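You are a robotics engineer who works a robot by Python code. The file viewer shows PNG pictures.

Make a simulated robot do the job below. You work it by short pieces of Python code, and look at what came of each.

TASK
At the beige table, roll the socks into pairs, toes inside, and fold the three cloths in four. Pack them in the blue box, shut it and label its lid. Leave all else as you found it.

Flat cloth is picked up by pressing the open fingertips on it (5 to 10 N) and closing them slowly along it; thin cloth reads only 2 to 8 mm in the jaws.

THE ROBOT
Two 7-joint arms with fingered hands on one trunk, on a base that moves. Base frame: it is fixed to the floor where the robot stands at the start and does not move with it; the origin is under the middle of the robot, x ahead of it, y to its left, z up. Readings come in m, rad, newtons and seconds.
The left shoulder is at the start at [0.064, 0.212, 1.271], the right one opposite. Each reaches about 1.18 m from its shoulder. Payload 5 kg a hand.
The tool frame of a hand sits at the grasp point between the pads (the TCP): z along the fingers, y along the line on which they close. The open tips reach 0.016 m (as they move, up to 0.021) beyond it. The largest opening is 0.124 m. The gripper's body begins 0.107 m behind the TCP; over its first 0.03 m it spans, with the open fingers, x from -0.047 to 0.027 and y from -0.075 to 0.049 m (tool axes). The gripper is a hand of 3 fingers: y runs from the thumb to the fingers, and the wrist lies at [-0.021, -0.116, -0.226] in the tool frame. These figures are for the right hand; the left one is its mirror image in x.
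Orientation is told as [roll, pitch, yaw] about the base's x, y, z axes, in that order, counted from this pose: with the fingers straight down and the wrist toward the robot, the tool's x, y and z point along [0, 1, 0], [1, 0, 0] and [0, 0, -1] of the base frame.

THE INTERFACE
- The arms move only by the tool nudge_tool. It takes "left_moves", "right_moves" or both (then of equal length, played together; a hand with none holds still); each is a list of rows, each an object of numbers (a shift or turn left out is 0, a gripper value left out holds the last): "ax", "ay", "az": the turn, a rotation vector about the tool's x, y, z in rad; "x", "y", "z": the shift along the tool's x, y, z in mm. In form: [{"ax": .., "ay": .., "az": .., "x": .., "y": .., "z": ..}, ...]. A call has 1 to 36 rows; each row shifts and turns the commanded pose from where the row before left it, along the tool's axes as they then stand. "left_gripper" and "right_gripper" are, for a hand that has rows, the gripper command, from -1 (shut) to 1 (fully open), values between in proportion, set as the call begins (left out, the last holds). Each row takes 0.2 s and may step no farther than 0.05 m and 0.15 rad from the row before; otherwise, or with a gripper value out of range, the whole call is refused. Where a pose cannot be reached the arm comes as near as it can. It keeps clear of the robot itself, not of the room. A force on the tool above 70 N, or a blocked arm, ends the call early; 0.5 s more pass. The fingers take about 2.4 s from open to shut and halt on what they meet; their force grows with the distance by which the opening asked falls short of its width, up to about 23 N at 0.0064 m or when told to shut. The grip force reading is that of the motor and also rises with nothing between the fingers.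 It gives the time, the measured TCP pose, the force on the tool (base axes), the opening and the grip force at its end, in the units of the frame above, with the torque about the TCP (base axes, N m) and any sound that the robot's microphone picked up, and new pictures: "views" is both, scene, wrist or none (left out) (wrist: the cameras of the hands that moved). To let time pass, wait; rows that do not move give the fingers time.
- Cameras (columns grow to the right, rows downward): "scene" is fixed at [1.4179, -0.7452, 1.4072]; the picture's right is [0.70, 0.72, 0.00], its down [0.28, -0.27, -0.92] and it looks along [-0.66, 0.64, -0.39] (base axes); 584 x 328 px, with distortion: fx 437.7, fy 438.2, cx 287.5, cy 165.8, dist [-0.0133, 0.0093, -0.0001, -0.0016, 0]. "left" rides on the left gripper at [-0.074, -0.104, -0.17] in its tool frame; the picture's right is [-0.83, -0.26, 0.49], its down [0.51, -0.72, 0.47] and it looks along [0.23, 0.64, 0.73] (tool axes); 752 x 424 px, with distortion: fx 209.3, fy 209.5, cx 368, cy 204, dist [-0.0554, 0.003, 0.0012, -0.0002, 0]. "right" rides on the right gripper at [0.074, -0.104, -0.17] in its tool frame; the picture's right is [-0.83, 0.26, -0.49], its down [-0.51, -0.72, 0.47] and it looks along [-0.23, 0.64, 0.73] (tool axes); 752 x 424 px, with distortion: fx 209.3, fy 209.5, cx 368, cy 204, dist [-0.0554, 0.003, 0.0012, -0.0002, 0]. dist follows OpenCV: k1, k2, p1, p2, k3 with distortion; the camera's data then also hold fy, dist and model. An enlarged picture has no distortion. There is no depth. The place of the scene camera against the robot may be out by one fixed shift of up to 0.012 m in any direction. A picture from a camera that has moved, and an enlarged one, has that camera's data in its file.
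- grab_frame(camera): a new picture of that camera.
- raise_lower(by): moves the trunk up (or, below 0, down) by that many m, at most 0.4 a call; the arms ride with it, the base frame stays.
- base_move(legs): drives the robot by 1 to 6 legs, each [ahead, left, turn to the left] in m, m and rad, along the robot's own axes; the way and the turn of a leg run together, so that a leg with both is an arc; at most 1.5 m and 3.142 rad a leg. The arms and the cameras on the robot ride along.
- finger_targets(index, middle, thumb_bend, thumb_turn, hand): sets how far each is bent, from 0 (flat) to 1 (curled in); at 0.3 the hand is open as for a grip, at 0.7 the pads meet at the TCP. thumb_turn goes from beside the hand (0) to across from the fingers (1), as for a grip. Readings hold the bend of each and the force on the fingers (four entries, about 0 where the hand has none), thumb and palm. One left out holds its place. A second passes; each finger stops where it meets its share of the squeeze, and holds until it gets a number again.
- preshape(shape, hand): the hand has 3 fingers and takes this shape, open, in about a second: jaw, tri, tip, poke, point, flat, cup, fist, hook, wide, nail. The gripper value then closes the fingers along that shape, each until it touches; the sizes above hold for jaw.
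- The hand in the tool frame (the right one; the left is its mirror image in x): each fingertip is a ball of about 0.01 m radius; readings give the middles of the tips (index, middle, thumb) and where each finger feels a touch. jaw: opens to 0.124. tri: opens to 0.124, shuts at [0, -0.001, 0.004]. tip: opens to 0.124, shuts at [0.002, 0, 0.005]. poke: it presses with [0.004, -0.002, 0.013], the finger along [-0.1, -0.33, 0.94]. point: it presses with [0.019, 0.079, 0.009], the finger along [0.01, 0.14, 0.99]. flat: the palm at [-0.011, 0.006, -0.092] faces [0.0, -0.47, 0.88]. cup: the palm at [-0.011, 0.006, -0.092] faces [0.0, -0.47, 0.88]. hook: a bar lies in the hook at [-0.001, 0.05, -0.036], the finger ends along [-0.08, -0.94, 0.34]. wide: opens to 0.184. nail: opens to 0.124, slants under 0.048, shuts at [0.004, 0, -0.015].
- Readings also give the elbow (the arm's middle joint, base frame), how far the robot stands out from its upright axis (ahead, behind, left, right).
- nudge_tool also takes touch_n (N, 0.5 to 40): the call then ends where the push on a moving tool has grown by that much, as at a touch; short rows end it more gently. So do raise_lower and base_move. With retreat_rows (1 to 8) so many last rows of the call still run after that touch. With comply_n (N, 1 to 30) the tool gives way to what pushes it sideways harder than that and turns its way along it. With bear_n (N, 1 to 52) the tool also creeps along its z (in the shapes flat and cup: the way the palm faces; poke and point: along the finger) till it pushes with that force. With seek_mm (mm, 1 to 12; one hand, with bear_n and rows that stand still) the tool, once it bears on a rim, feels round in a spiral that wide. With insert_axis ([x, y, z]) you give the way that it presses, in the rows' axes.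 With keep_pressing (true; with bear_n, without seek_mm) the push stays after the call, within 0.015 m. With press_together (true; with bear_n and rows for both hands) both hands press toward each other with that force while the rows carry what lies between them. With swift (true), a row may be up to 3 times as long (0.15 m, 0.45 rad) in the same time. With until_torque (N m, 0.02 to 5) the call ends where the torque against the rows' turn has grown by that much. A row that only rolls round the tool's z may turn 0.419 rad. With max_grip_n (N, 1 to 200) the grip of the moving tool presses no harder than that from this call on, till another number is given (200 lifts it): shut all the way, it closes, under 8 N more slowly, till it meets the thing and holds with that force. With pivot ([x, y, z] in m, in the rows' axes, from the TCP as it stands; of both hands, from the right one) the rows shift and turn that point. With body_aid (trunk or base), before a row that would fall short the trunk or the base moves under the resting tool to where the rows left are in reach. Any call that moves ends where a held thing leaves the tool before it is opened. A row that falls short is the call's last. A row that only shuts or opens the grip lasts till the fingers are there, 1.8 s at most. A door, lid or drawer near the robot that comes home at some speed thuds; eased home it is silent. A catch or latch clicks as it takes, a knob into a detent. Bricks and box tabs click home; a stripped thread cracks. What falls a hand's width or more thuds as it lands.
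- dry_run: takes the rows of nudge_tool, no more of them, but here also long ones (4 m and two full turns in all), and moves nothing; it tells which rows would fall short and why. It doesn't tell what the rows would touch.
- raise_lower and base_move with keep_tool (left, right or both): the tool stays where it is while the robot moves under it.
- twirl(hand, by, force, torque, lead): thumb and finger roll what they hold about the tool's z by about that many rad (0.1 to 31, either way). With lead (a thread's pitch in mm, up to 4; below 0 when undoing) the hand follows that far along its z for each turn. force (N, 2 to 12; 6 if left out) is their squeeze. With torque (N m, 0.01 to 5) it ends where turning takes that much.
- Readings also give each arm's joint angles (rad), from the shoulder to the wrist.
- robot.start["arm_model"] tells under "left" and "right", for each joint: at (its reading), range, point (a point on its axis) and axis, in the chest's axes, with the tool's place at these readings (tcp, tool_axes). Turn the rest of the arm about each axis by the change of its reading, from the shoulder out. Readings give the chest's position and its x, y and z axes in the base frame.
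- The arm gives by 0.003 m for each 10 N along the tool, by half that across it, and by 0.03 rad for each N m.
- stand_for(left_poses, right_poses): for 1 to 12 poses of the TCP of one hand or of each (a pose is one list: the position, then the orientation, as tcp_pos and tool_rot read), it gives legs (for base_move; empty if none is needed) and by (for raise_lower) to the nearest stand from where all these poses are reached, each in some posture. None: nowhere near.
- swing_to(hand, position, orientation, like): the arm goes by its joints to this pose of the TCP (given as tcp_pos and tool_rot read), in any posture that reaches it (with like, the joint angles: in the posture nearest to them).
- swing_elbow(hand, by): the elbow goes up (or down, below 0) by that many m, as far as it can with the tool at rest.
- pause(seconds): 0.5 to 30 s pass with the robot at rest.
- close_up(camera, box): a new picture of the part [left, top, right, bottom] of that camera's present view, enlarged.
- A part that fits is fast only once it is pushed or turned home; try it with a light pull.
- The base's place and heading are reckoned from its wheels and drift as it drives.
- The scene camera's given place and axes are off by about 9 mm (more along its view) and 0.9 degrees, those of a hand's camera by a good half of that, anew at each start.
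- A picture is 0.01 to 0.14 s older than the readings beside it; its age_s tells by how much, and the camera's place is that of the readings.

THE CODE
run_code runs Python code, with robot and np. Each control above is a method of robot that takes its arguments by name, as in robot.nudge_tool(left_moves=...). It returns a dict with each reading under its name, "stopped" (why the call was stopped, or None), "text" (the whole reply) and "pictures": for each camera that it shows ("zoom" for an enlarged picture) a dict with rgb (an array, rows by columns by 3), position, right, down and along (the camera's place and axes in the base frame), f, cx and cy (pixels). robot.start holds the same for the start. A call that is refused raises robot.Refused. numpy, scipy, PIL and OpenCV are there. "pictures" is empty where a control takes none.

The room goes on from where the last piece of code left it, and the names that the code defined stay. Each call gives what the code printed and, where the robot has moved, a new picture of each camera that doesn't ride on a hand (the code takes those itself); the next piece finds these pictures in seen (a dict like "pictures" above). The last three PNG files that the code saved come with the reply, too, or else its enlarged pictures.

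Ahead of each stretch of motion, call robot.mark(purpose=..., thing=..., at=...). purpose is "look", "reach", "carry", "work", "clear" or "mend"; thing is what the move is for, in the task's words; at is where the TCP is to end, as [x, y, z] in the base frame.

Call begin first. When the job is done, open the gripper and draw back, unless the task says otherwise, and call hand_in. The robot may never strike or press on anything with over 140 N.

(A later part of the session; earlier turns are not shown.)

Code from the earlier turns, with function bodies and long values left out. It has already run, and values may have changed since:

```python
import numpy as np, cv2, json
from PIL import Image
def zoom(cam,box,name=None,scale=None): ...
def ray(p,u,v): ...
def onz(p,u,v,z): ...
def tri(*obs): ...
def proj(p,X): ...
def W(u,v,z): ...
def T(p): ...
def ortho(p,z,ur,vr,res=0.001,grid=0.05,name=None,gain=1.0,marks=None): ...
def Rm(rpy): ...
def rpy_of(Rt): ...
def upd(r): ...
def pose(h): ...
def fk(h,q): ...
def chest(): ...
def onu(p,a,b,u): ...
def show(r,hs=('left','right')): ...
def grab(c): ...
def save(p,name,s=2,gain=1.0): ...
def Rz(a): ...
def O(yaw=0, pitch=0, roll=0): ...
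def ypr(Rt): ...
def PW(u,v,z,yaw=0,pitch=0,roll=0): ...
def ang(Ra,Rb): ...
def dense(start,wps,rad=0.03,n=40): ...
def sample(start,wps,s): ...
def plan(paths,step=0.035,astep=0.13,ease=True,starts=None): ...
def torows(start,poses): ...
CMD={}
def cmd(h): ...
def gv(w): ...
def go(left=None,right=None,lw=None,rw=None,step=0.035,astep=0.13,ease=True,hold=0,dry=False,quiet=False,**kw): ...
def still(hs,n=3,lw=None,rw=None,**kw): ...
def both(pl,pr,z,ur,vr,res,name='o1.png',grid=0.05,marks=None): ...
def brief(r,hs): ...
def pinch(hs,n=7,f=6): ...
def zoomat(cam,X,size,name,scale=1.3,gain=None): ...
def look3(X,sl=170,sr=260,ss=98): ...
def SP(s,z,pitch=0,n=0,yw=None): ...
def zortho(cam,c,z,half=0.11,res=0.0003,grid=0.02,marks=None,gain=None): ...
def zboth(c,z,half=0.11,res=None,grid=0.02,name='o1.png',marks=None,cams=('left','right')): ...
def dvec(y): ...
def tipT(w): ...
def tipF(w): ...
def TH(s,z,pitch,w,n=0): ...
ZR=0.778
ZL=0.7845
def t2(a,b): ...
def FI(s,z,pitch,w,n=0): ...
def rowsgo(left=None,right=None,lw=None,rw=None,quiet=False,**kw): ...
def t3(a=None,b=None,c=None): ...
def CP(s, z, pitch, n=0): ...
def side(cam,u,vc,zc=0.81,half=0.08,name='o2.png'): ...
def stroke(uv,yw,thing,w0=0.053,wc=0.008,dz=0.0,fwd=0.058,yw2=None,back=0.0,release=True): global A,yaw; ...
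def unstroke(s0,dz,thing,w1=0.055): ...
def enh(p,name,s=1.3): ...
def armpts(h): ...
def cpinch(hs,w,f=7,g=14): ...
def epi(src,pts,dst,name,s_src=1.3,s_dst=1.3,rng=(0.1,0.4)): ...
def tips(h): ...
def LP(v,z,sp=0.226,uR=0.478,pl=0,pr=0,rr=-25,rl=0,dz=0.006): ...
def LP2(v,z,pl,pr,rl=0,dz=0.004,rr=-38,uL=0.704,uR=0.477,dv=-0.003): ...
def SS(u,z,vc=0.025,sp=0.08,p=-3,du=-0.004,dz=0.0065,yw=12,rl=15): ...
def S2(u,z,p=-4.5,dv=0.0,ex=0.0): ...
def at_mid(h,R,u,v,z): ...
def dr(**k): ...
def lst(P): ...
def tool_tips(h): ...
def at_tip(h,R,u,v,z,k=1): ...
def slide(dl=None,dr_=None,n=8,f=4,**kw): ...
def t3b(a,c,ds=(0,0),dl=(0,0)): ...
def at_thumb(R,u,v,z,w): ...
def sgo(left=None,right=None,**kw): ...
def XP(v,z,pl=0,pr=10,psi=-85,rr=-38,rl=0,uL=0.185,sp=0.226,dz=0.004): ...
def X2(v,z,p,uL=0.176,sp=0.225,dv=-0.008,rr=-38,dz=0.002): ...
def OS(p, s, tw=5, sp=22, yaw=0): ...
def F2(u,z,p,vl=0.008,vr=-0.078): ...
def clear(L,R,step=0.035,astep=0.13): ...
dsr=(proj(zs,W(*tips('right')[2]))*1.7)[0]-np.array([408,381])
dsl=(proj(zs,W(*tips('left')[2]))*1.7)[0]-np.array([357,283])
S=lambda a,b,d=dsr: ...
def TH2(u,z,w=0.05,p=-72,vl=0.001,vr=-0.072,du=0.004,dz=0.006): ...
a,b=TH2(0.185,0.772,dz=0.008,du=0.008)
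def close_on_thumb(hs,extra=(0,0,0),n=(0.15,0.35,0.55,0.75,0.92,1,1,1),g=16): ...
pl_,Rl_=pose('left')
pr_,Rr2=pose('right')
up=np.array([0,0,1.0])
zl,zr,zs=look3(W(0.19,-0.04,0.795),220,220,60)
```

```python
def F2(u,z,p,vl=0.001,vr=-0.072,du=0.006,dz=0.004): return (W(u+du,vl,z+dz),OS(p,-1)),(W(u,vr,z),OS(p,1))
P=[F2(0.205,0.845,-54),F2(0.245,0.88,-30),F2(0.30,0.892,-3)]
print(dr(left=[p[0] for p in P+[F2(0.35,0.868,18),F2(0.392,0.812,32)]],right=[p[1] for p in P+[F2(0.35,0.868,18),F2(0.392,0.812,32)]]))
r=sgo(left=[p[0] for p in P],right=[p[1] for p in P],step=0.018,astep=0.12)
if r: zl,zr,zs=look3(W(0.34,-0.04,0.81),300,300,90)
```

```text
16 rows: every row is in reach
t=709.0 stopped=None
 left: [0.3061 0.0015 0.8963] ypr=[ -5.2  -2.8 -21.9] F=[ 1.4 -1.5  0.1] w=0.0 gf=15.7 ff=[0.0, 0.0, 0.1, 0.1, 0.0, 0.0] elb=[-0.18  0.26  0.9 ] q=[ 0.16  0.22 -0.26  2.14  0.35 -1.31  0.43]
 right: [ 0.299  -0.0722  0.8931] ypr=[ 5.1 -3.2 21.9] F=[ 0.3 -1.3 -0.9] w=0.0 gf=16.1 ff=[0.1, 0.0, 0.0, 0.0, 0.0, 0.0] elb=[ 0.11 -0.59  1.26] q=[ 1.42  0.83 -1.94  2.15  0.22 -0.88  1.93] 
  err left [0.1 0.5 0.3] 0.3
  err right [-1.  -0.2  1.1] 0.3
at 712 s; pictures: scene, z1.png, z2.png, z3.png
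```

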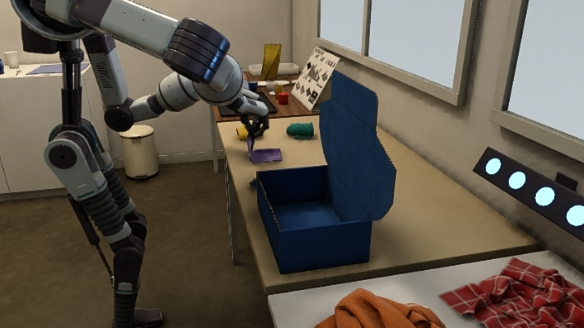

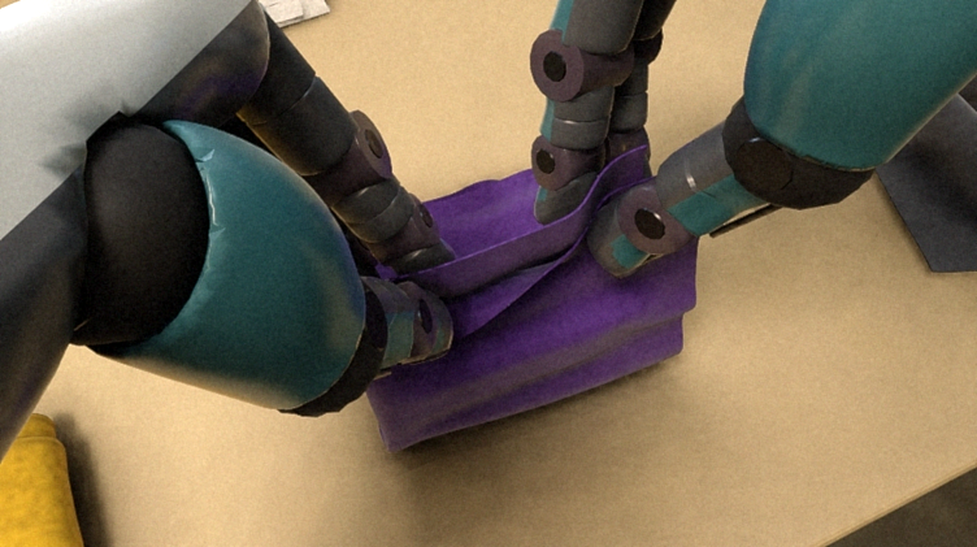

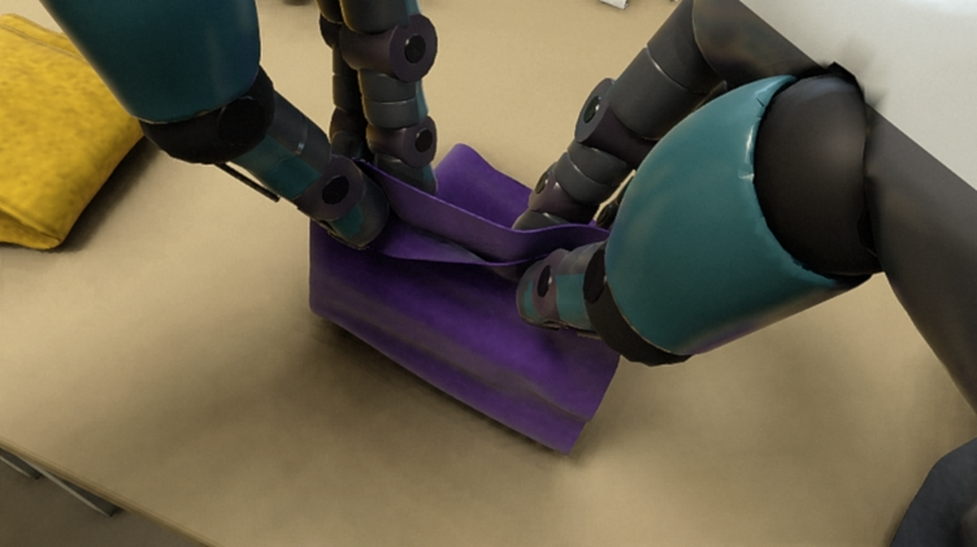

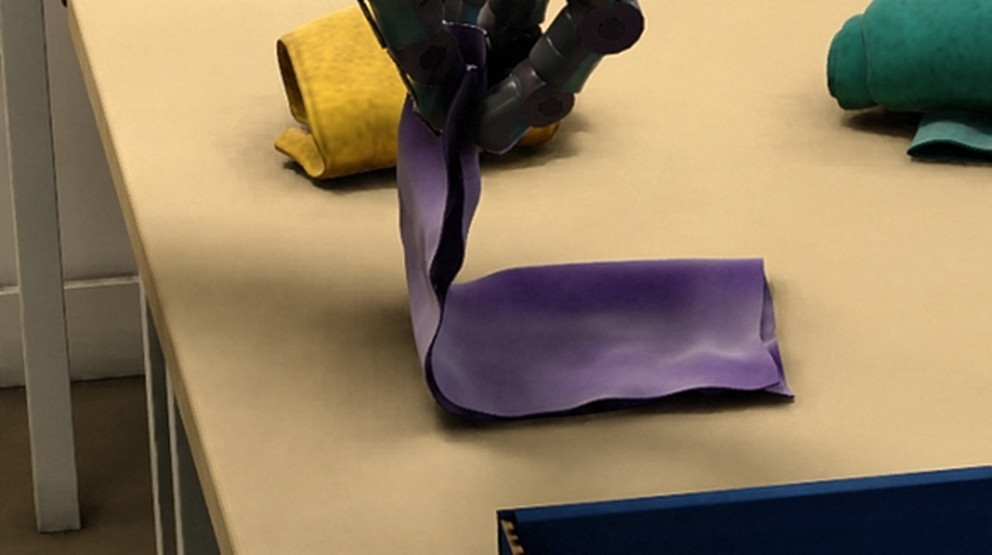

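```python
print(T(onz(zr,460/1.3,145/1.3,ZR+0.008)),T(onz(zl,500/1.3,181/1.3,ZL+0.004)))
print([T(onz(zs,S(a,b)[0]/1.7,S(a,b)[1]/1.7,z)).round(3) for a,b,z in [(763,259,ZR+0.01),(778,383,ZR+0.005),(793,397,ZR+0.002),(600,400,ZR+0.002)]])
print(t2((380,268),(358,162)),t2((645,146),(610,228)),pose('right')[0][2])
```

```text
[0.4186 0.015  0.786 ] [ 0.395  -0.0759  0.7885]
[array([0.418, 0.015, 0.788]), array([ 0.4  , -0.092,  0.783]), array([ 0.404, -0.098,  0.78 ]), array([ 0.339, -0.085,  0.78 ])]
(array([0.3026, 0.0047, 0.9009]), [0.0006, 0.0006]) (array([ 0.2933, -0.0795,  0.9266]), [0.003, 0.003]) 0.8931
at 712 s; pictures: none, as the robot has not moved
```

```python
def F3(u,z,p,yw=-7,du=0.02,dz=0.004,vl=0.001,vr=-0.0705): return (W(u+du,vl,z+dz),OS(p,-1,yaw=yw)),(W(u,vr,z),OS(p,1,yaw=yw))
P=[F3(0.345,0.868,16,-3,0.012),F3(0.374,0.837,27,-6,0.018),F3(0.385,0.815,32)]
r=sgo(left=[p[0] for p in P],right=[p[1] for p in P],step=0.016,astep=0.1)
if r: zl,zr,zs=look3(W(0.35,-0.04,0.79),300,300,80); print(tips('left'),tips('right'))
```

```text
t=718.2 stopped=None
 left: [0.4057 0.0008 0.8186] ypr=[-13.   31.6 -25.2] F=[ 1.  -2.2  0.5] w=0.0 gf=16.2 ff=[0.1, 0.0, 0.0, 0.0, 0.0, 0.1] elb=[0.02 0.25 0.97] q=[ 0.63  0.22 -0.4   1.44  0.7  -1.62  0.44]
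 right: [ 0.3857 -0.0699  0.8144] ypr=[-1.  31.8 25.4] F=[-0.4 -2.2 -2.8] w=0.0 gf=15.8 ff=[0.1, 0.0, 0.0, 0.0, 0.0, 0.0] elb=[ 0.19 -0.5   1.28] q=[ 1.55  0.59 -2.06  1.58  1.46 -0.62  1.31] 
  err left [ 0.7 -0.2 -0.4] 0.3
  err right [ 0.7  0.6 -0.6] 0.3
[[ 0.4088 -0.0101  0.8136]
 [ 0.4047  0.0128  0.8072]
 [ 0.3958  0.0027  0.8202]] [[ 0.3918 -0.0592  0.8091]
 [ 0.3827 -0.0823  0.8042]
 [ 0.3758 -0.0679  0.8159]]
at 721 s; pictures: scene, z1.png, z2.png, z3.png
```

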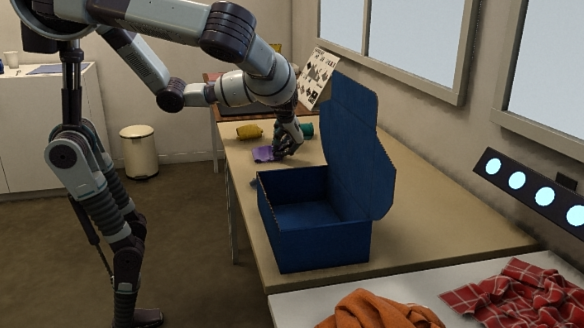

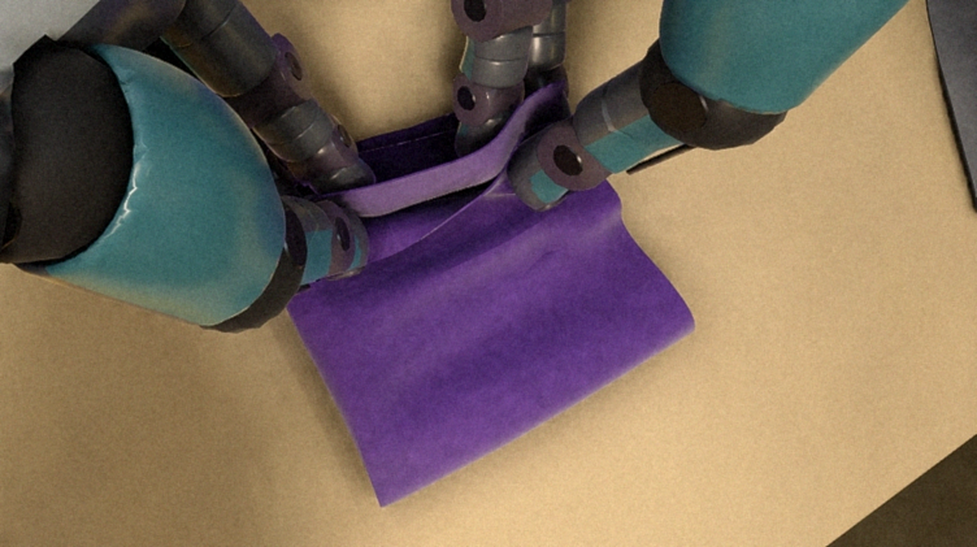

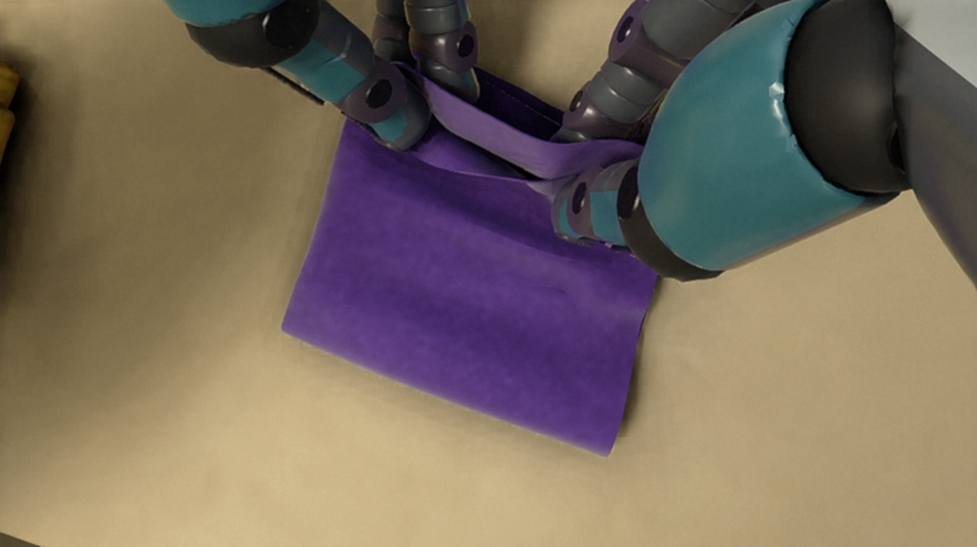

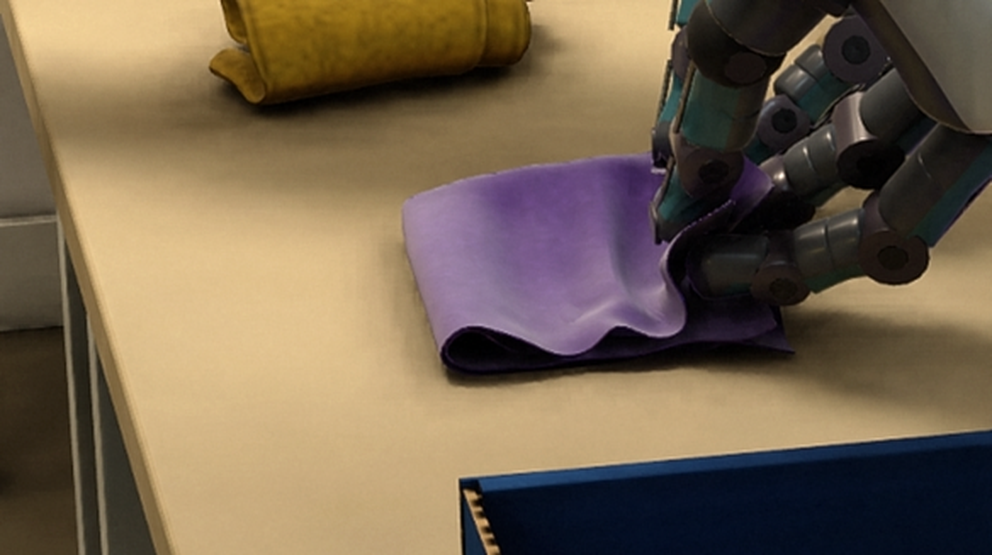

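```python
a,b=F3(0.396,0.813,34,du=0.014)
r=go(left=[a],right=[b],step=0.006,quiet=True)
robot.mark(purpose='clear',thing='purple cloth',at=list(W(0.40,-0.09,0.87)))
a,b=F3(0.397,0.816,32,du=0.014)
r=go(left=[a],right=[b],lw=0.022,rw=0.022,hold=2,quiet=True)
P=[F3(0.43,0.818,22,du=0.014),(PW(0.41,0.03,0.875,-14,6,-16),PW(0.40,-0.10,0.87,8,6,16))]
r=sgo(left=[p[0] for p in P],right=[p[1] for p in P],step=0.015,astep=0.1)
zboth((0.35,-0.04),0.786,half=0.11); zs=zoomat('scene',W(0.34,-0.04,0.79),70,'z3.png',1.7,gain=1.6)
```

```text
t=728.9 stopped=None
 left: [0.4103 0.0305 0.8753] ypr=[-13.7   6.  -15.9] F=[ 1.6 -0.6 -0.2] w=0.0218 gf=0.0 ff=[0.1, 0.0, 0.0, 0.0, 0.0, 0.0] elb=[-0.04  0.32  0.96] q=[ 0.5   0.36 -0.42  1.8   0.57 -1.37  0.38]
 right: [ 0.4    -0.0994  0.8702] ypr=[ 7.9  5.9 15.9] F=[ 0.  -1.8 -1. ] w=0.0226 gf=0.0 ff=[0.0, 0.0, 0.0, 0.0, 0.2, 0.0] elb=[ 0.16 -0.54  1.32] q=[ 1.62  0.7  -2.06  1.85  0.7  -0.68  1.62] 
  err left [0.3 0.5 0.3] 0.3
  err right [0.  0.6 0.2] 0.2
at 729 s; pictures: scene, o1.png, z3.png
```

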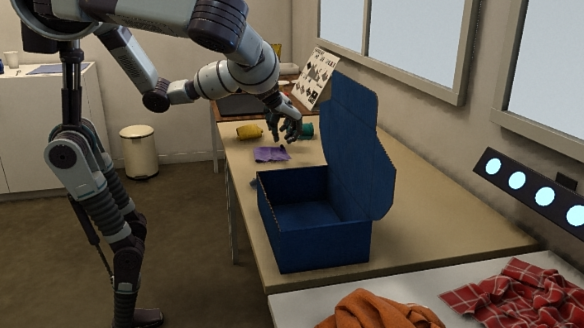

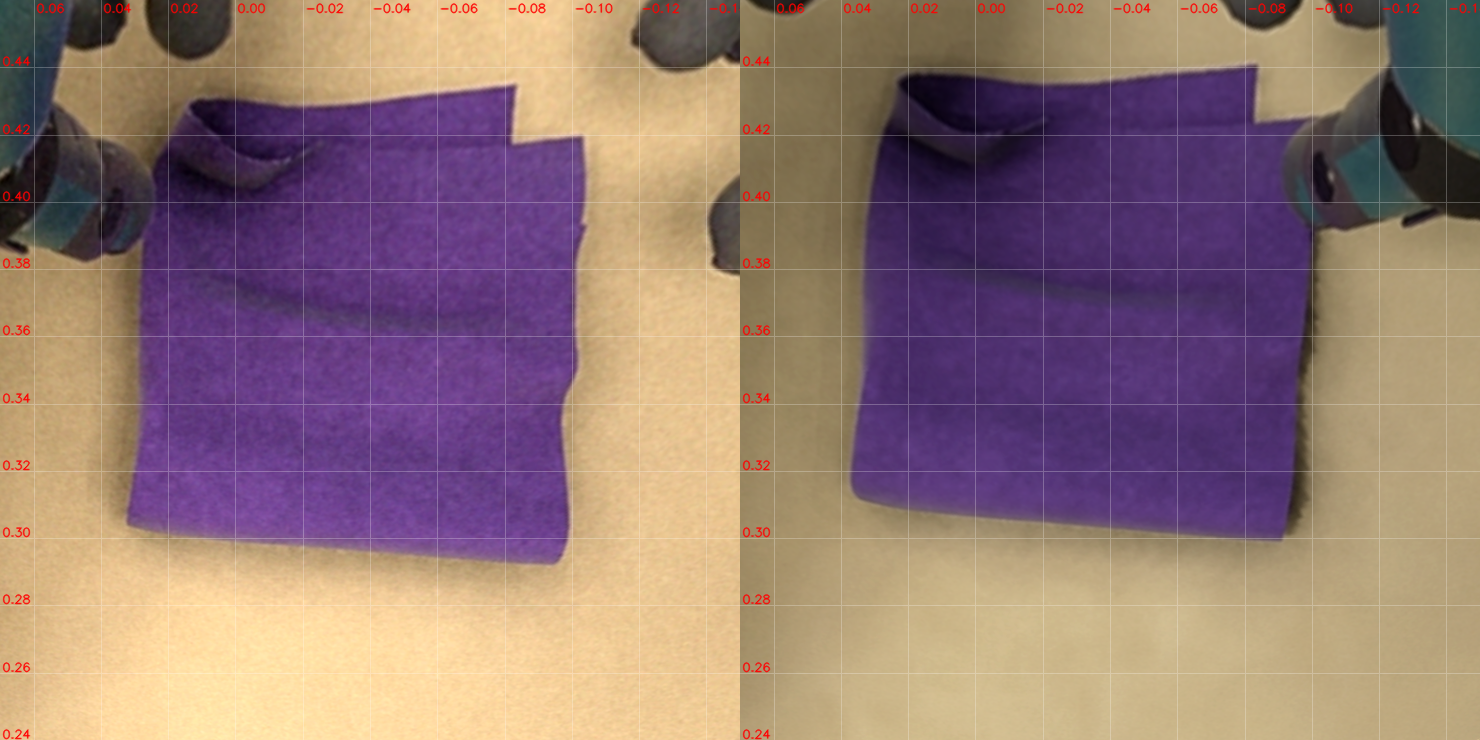

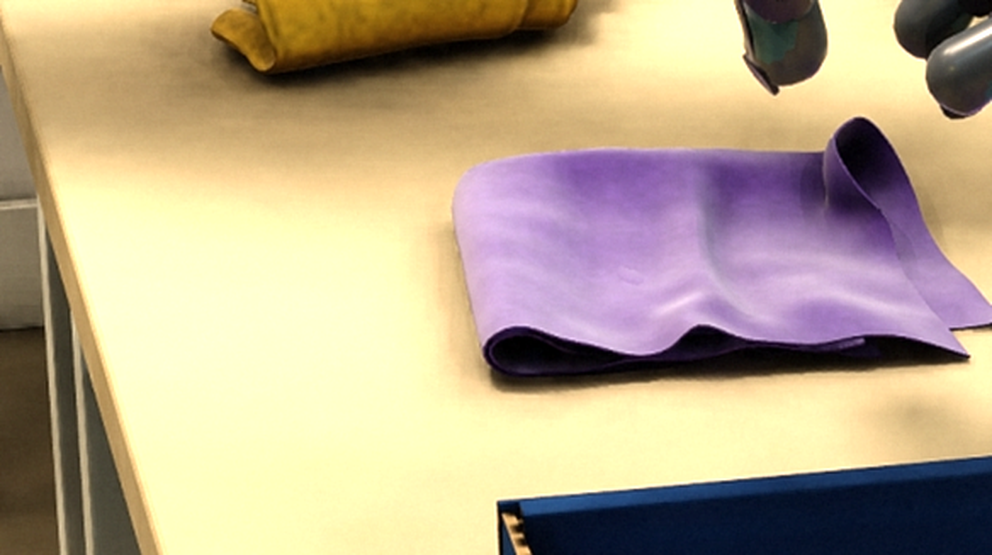

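```python
robot.mark(purpose='reach',thing='purple cloth',at=list(W(0.368,-0.035,0.806)))
L=[PW(0.375,-0.02,0.84,-6,2,-6),PW(0.368,-0.035,0.806,0,0,0)]
R=[PW(0.36,-0.19,0.875,4,4,10),PW(0.30,-0.26,0.87,0,4,4)]
print(min(clear(L,R)))
r=sgo(left=L,right=R,lw=0.03,rw=0.03,step=0.03)
o=zortho('right',(0.33,-0.31),ZR+0.004,0.14,0.28/740,0.02,None); Image.fromarray(np.clip(o*1.5,0,255).astype(np.uint8)).save('o1.png')
zr=zoomat('right',W(0.32,-0.29,0.79),330,'z2.png',gain=1.7)
zl=zoomat('left',W(0.3,0.1,0.79),500,'z1.png',gain=1.5)
```

```text
0.098
t=731.0 stopped=None
 left: [ 0.3672 -0.0354  0.8059] ypr=[-0.3 -0.4 -0. ] F=[ 1.3 -0.3  0.5] w=0.0285 gf=0.2 ff=[0.0, 0.1, 0.0, 0.0, 0.0, 0.1] elb=[-0.09  0.25  0.92] q=[ 0.38  0.22 -0.63  1.85 -0.07 -1.38  0.66]
 right: [ 0.2994 -0.2598  0.8698] ypr=[-0.   3.7  4.2] F=[-0.  -1.7 -1. ] w=0.03 gf=0.0 ff=[0.1, 0.1, 0.0, 0.0, 0.0, 0.0] elb=[ 0.05 -0.65  1.33] q=[ 1.63  1.01 -2.16  2.14  0.45 -0.92  1.68] 
  err left [-0.8 -0.4 -0.1] 0.5
  err right [-0.6  0.2 -0.2] 0.4
at 731 s; pictures: scene, o1.png, z2.png, z1.png
```

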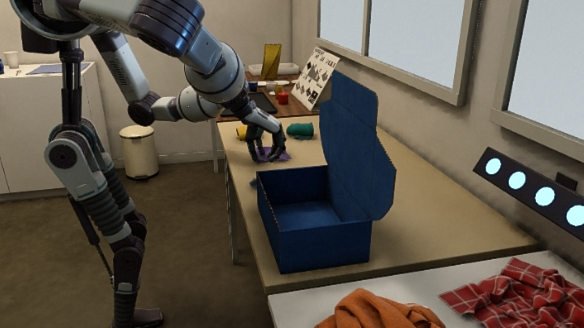

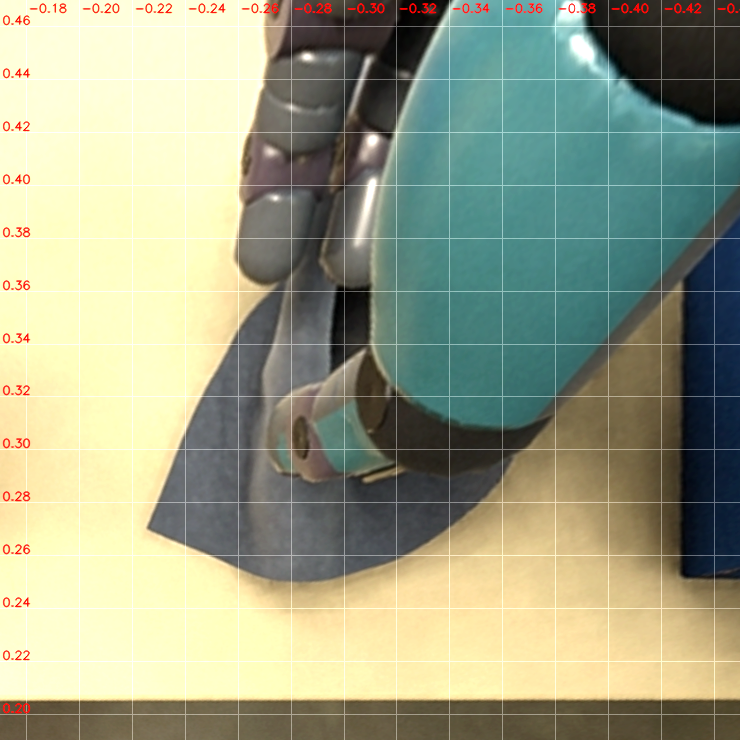

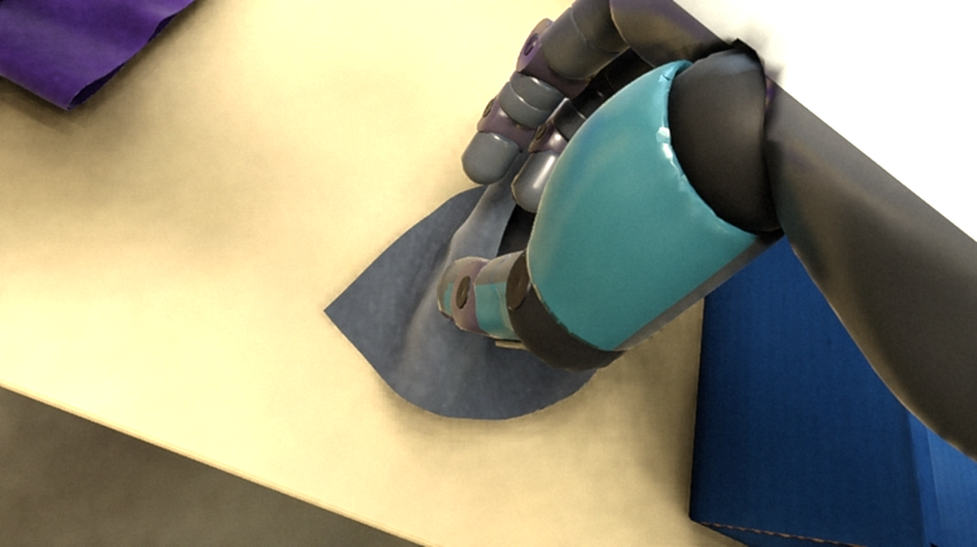

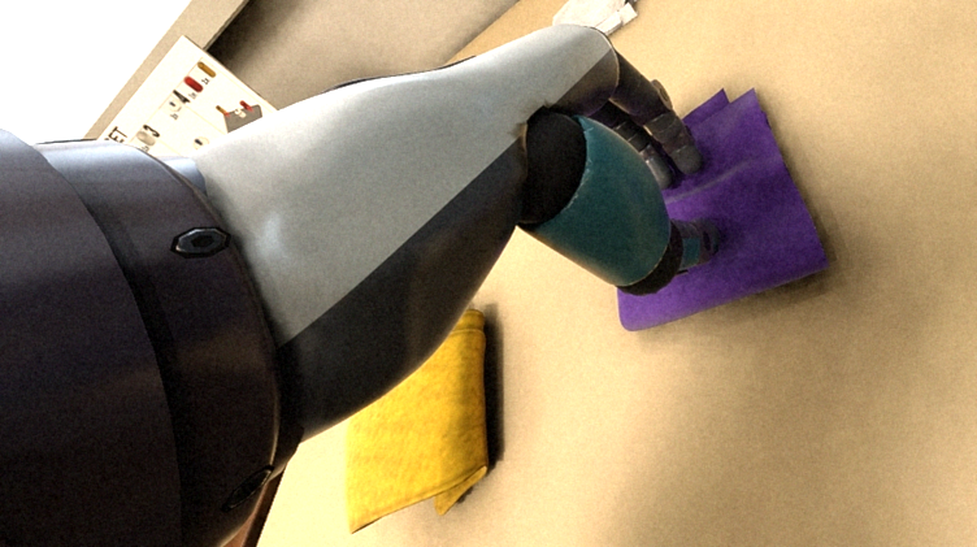

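```python
print([T(onz(zl,a/1.3,b/1.3,0.80)).round(3) for a,b in [(483,312),(488,466),(443,515)]])
def at_fing(h,R,u,v,z): return (W(u,v,z)-R@tool_tips(h)[:2].mean(0),R)
g0=at_fing('right',O(-45,12,0),0.289,-0.264,0.7905)
g1=at_fing('right',O(5,12,0),0.219,-0.225,0.7905)
p0=PW(0.367,-0.035,0.7995,0,0,0); p1=PW(0.367-0.129,-0.035+0.11,0.7995,5,0,0)
print(dr(left=[p0,p0,p1],right=[at_fing('right',O(-40,12,0),0.289,-0.262,0.83),g0,g1]))
robot.mark(purpose='reach',thing='grey cloth',at=list(g0[0]))
r=sgo(left=[PW(0.367,-0.035,0.803,0,0,0),p0],right=[at_fing('right',O(-40,12,0),0.289,-0.262,0.83),g0],step=0.025)
r=still(['left','right'],4,bear_n=4)
```

```text
[array([0.355, 0.155, 0.8  ]), array([0.267, 0.132, 0.8  ]), array([0.254, 0.167, 0.8  ])]
15 rows: every row is in reach
t=733.3 stopped=None
 left: [ 0.3679 -0.0346  0.8007] ypr=[0.2 0.  0.1] F=[ 1.4 -0.1  4.9] w=0.0289 gf=0.0 ff=[0.0, 0.1, 0.0, 0.0, 0.1, 0.0] elb=[-0.09  0.25  0.92] q=[ 0.38  0.22 -0.62  1.84 -0.07 -1.38  0.67]
 right: [ 0.2754 -0.2469  0.7998] ypr=[-44.9  11.8  -0.3] F=[-0.3 -3.5 -1.1] w=0.03 gf=0.1 ff=[0.1, 0.1, 0.1, 0.1, 0.1, 0.1] elb=[ 0.11 -0.58  1.26] q=[ 1.44  0.82 -2.03  2.03  0.7  -1.37  2.29] 
  err left [0.9 0.4 1.2] 0.2
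  err right [-0.2 -1.5  0.1] 0.4
t=734.7 stopped=None
 left: [ 0.3675 -0.0348  0.8008] ypr=[ 0.2 -0.1  0.1] F=[ 1.5 -0.3  5.1] w=0.0292 gf=0.0 ff=[0.0, 0.0, 0.0, 0.1, 0.0, 0.0] elb=[-0.09  0.25  0.92] q=[ 0.38  0.22 -0.62  1.84 -0.07 -1.38  0.67]
 right: [ 0.2755 -0.246   0.7994] ypr=[-45.   11.6  -0.2] F=[ 0.7 -4.   5.3] w=0.0303 gf=0.1 ff=[3.6, 0.0, 0.1, 0.0, 0.0, 0.0] elb=[ 0.11 -0.58  1.26] q=[ 1.44  0.82 -2.03  2.03  0.69 -1.37  2.29]
at 735 s; pictures: scene
```

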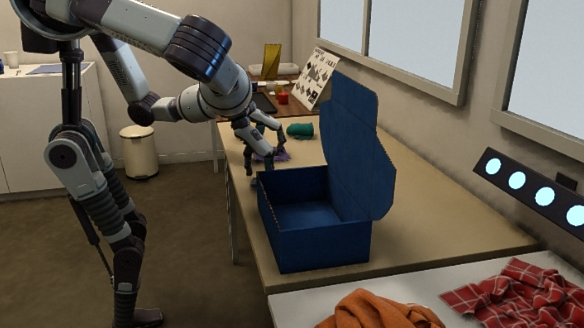

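```python
def bslide(left=None,right=None,f=4,step=0.016,astep=0.09):
    paths={h:p for h,p in (('left',left),('right',right)) if p is not None}
    CMD.clear()
    for h in paths: paths[h]=[(np.array([q[0][0],q[0][1],pose(h)[0][2]]),q[1]) for q in paths[h]]
    return go(**paths,step=step,astep=astep,bear_n=f)
p1=PW(0.3675-0.129,-0.035+0.086,0.8,5,0,0)
robot.mark(purpose='carry',thing='purple cloth',at=list(p1[0]))
r=bslide(left=[p1],right=[g1])
pl_,Rl_=pose('left'); pr_,Rr2=pose('right')
robot.mark(purpose='reach',thing='grey cloth',at=list(W(0.14,-0.20,0.80)))
L=[(pl_+up*0.025,Rl_),PW(0.25,0.05,0.88,-5,-5,-8),PW(0.27,0.04,0.90,-10,-5,-10)]
R=[(pr_+up*0.025,Rr2),PW(0.16,-0.215,0.83,10,-25,6),at_thumb(O(4,-65,0),0.13,-0.21,0.755,0.045)]
r=sgo(left=L,right=R,rw=0.046)
zl,zr,zs=look3(W(0.19,-0.2,0.775),200,200,70)
```

```text
t=737.4 stopped=None
 left: [0.2389 0.0514 0.8005] ypr=[ 4.9  0.1 -0.1] F=[ 2.3 -0.5  5.5] w=0.03 gf=0.0 ff=[0.1, 0.1, 0.1, 0.1, 0.1, 0.1] elb=[-0.22  0.33  0.92] q=[ 0.1   0.39 -0.54  2.15 -0.12 -1.41  0.74]
 right: [ 0.1963 -0.2228  0.7991] ypr=[ 5.  12.   0.3] F=[ 1.5 -2.2  5.7] w=0.0311 gf=0.0 ff=[2.9, 0.0, 0.1, 0.1, 0.0, 0.0] elb=[ 0.08 -0.62  1.28] q=[ 1.48  0.92 -2.18  2.19  0.41 -1.04  1.67] 
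  err left [ 0.4  0.4 -0.3] 0.2
  err right [ 0.2  0.5 -0.3] 0.3
t=740.5 stopped=None
 left: [0.2704 0.0398 0.899 ] ypr=[-9.8 -4.8 -9.9] F=[ 1.4 -0.4  0. ] w=0.03 gf=0.1 ff=[0.0, 0.0, 0.1, 0.0, 0.1, 0.0] elb=[-0.17  0.38  0.95] q=[ 0.2   0.5  -0.45  2.26  0.28 -1.3   0.58]
 right: [ 0.1411 -0.2096  0.785 ] ypr=[  3.8 -64.6   0.3] F=[ 2.1 -0.5  3. ] w=0.0459 gf=0.1 ff=[0.1, 0.0, 0.0, 0.1, 0.0, 0.0] elb=[-0.07 -0.59  1.06] q=[ 0.64  0.83 -1.97  1.87 -1.47 -1.75  2.17] 
  err left [ 0.4 -0.2 -1. ] 0.3
  err right [-0.4 -0.4 -1.8] 0.5
at 741 s; pictures: scene, z1.png, z2.png, z3.png
```

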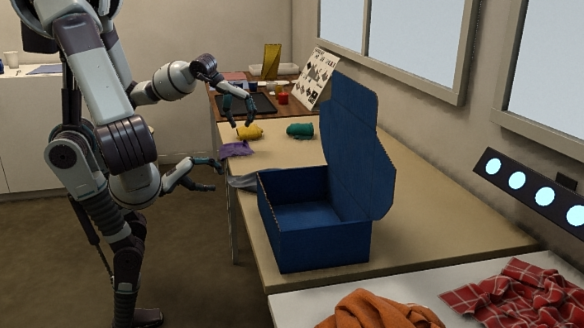

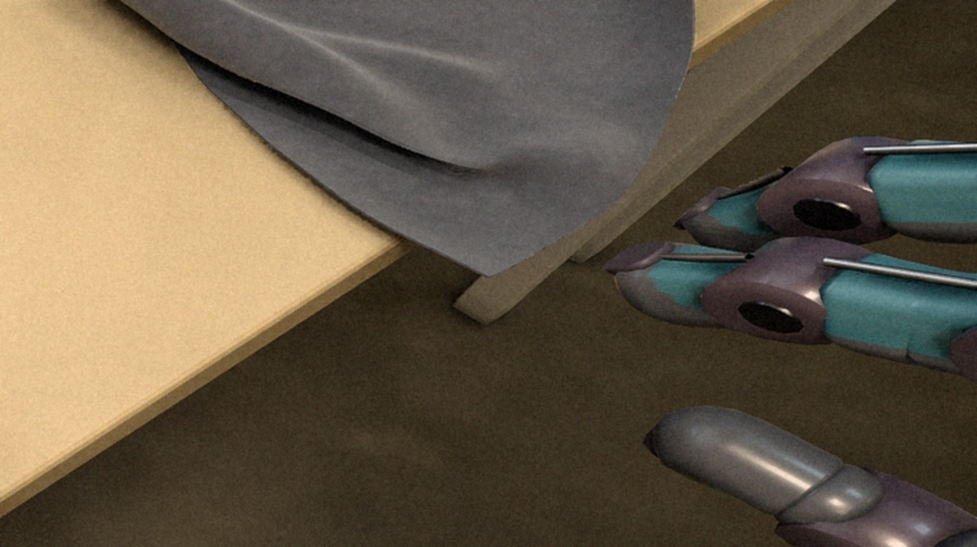

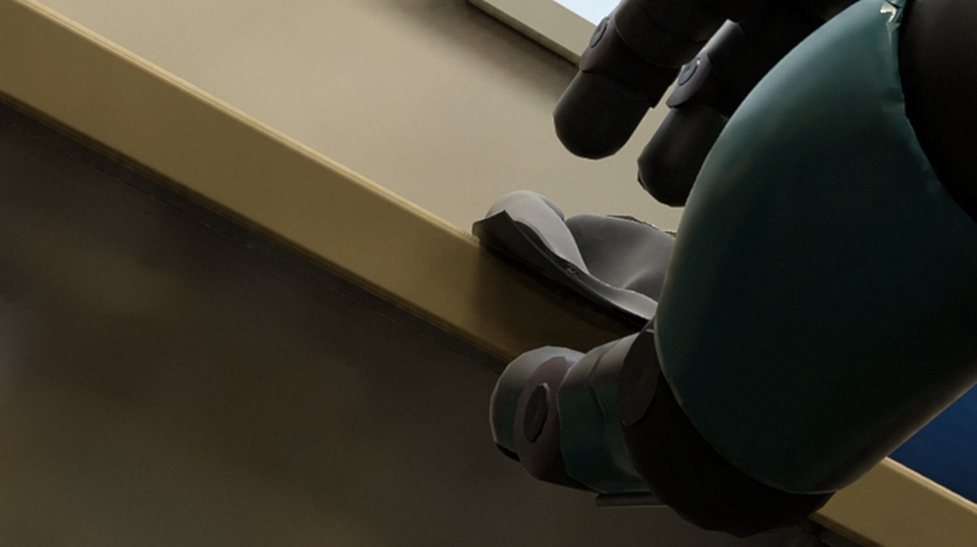

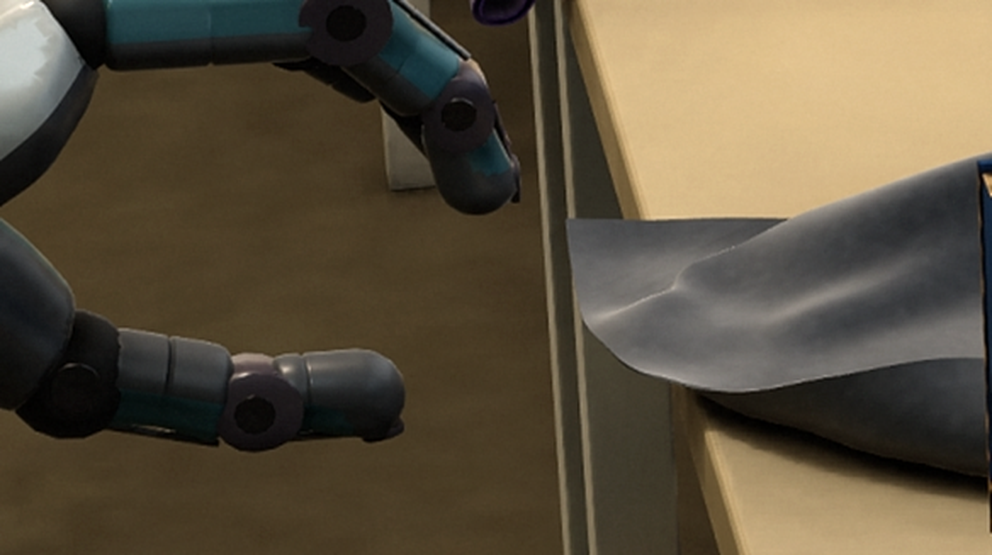

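```python
dsr=(proj(zs,W(*tips('right')[2]))*1.7)[0]-np.array([366,386]); print(dsr)
S=lambda a,b,d=None:(a+(dsr if d is None else d)[0],b+(dsr if d is None else d)[1])
print(t3(None,(505,210),S(567,220)),t3((487,275),(505,210),S(567,220)))
print('edge',T(onz(zs,S(640,219)[0]/1.7,S(640,219)[1]/1.7,ZR)),T(onz(zs,S(712,432)[0]/1.7,S(712,432)[1]/1.7,ZR)))
print(T(onz(zl,487/1.3,275/1.3,ZL+0.002)),T(onz(zl,402/1.3,238/1.3,ZL)),T(onz(zl,620/1.3,195/1.3,ZL+0.002)),T(onz(zl,690/1.3,55/1.3,ZL)))
```

```text
[-96.7197  26.2642]
(array([ 0.1822, -0.1949,  0.7867]), [0.0021, 0.0021]) (array([ 0.1809, -0.196 ,  0.7872]), [0.002, 0.0024, 0.0024])
edge [ 0.201  -0.1841  0.778 ] [ 0.2037 -0.3082  0.778 ]
[ 0.1797 -0.1983  0.7865] [ 0.1984 -0.1962  0.7845] [ 0.1787 -0.2427  0.7865] [ 0.1983 -0.3023  0.7845]
at 741 s; pictures: none, as the robot has not moved
```

```python
Rq=O(-10,-65,0)
P=[at_thumb(Rq,0.165,-0.208,0.76,0.045),at_thumb(Rq,0.188,-0.211,0.764,0.045),at_thumb(Rq,0.189,-0.211,0.776,0.045)]
r=sgo(right=P,step=0.014)
print(tips('right'))
r=close_on_thumb(['right'],extra=(0.001,0,0.006))
print(tips('right'))
zl,zr,zs=look3(W(0.19,-0.21,0.785),130,130,60)
```

```text
t=742.4 stopped=None
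 right: [ 0.1998 -0.2134  0.8077] ypr=[ -9.6 -65.2  -0.2] F=[ 2.  -0.7  2.9] w=0.0459 gf=0.1 ff=[0.1, 0.0, 0.1, 0.0, 0.0, 0.1] elb=[-0.1  -0.57  1.03] q=[ 0.48  0.78 -1.63  1.87 -1.41 -1.73  2.01] 
  err right [-0.6 -0.4 -0.1] 0.3
[[ 0.2193 -0.2084  0.836 ]
 [ 0.2155 -0.2323  0.8359]
 [ 0.1895 -0.2115  0.775 ]]
t=744.5 stopped=None
 right: [ 0.1913 -0.2119  0.7919] ypr=[ -9.6 -65.3  -0.2] F=[ 2.1 -0.8  2.7] w=0.0 gf=5.2 ff=[0.0, 0.1, 0.0, 0.0, 0.1, 0.1] elb=[-0.11 -0.56  1.02] q=[ 0.46  0.76 -1.63  1.84 -1.42 -1.74  2.04] 
[[ 0.2002 -0.2042  0.7945]
 [ 0.1953 -0.2294  0.7943]
 [ 0.1911 -0.2116  0.7787]]
at 745 s; pictures: scene, z1.png, z2.png, z3.png
```

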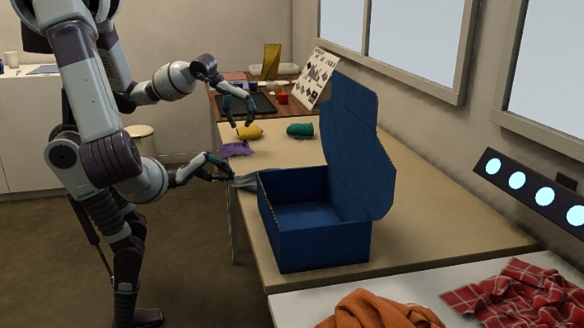

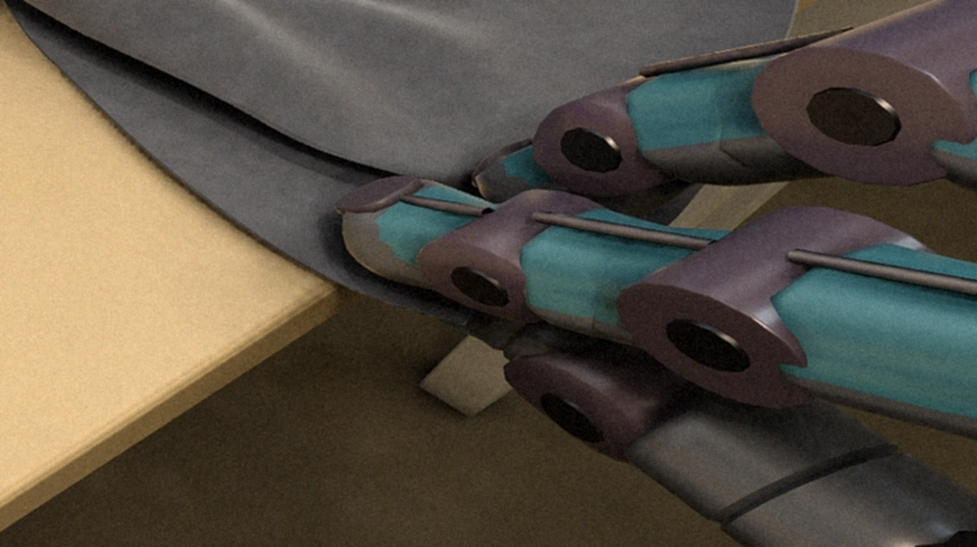

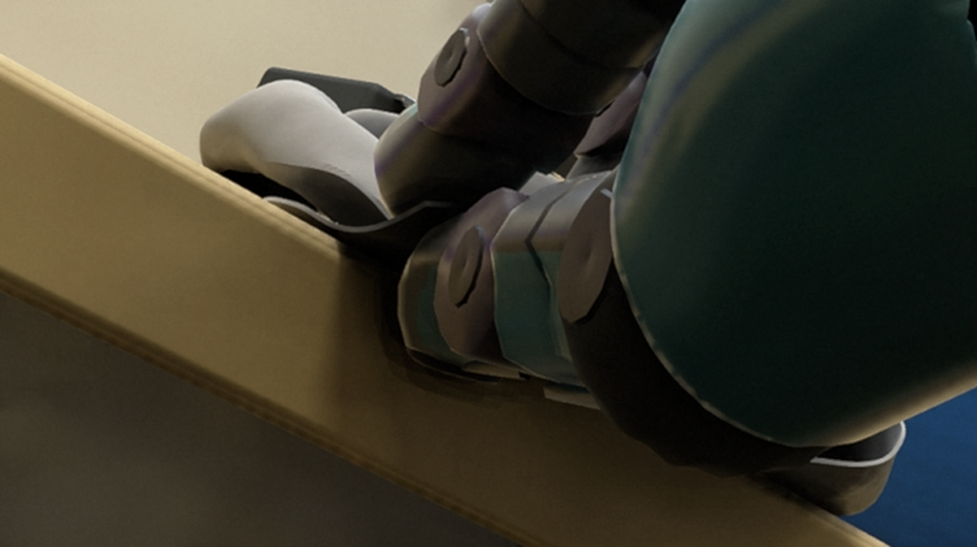

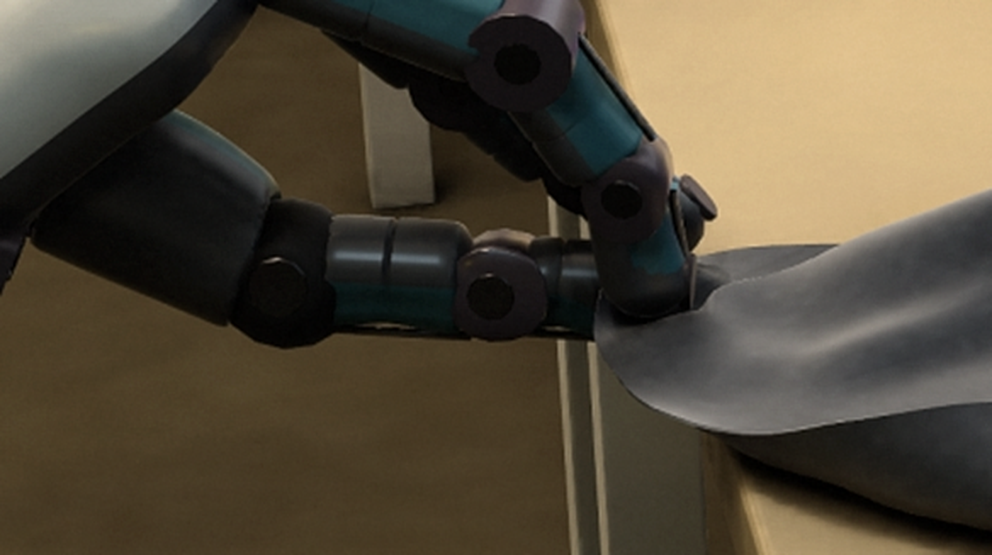

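```python
R=[PW(0.195,-0.212,0.815,-10,-63,0),PW(0.23,-0.21,0.87,-8,-48,0),PW(0.31,-0.195,0.97,-4,-24,0),PW(0.37,-0.165,1.08,0,-7,0),PW(0.39,-0.15,1.165,0,0,0)]
robot.mark(purpose='work',thing='grey cloth',at=list(R[-1][0]))
r=sgo(right=R,step=0.028,astep=0.12)
if r: zl,zr,zs=look3(W(0.39,-0.15,0.97),420,330,190)
```

```text
t=749.0 stopped=None
 right: [ 0.3909 -0.1508  1.1644] ypr=[-0.2  0.3  0.1] F=[ 0.2 -1.9 -0.8] w=0.0 gf=15.4 ff=[0.1, 0.0, 0.0, 0.0, 0.0, 0.1] elb=[ 0.13 -0.57  1.25] q=[ 1.34  0.76 -1.07  2.14  0.83 -1.68  1.16] 
  err right [ 0.9 -0.8 -0.6] 0.4
at 752 s; pictures: scene, z1.png, z2.png, z3.png
```

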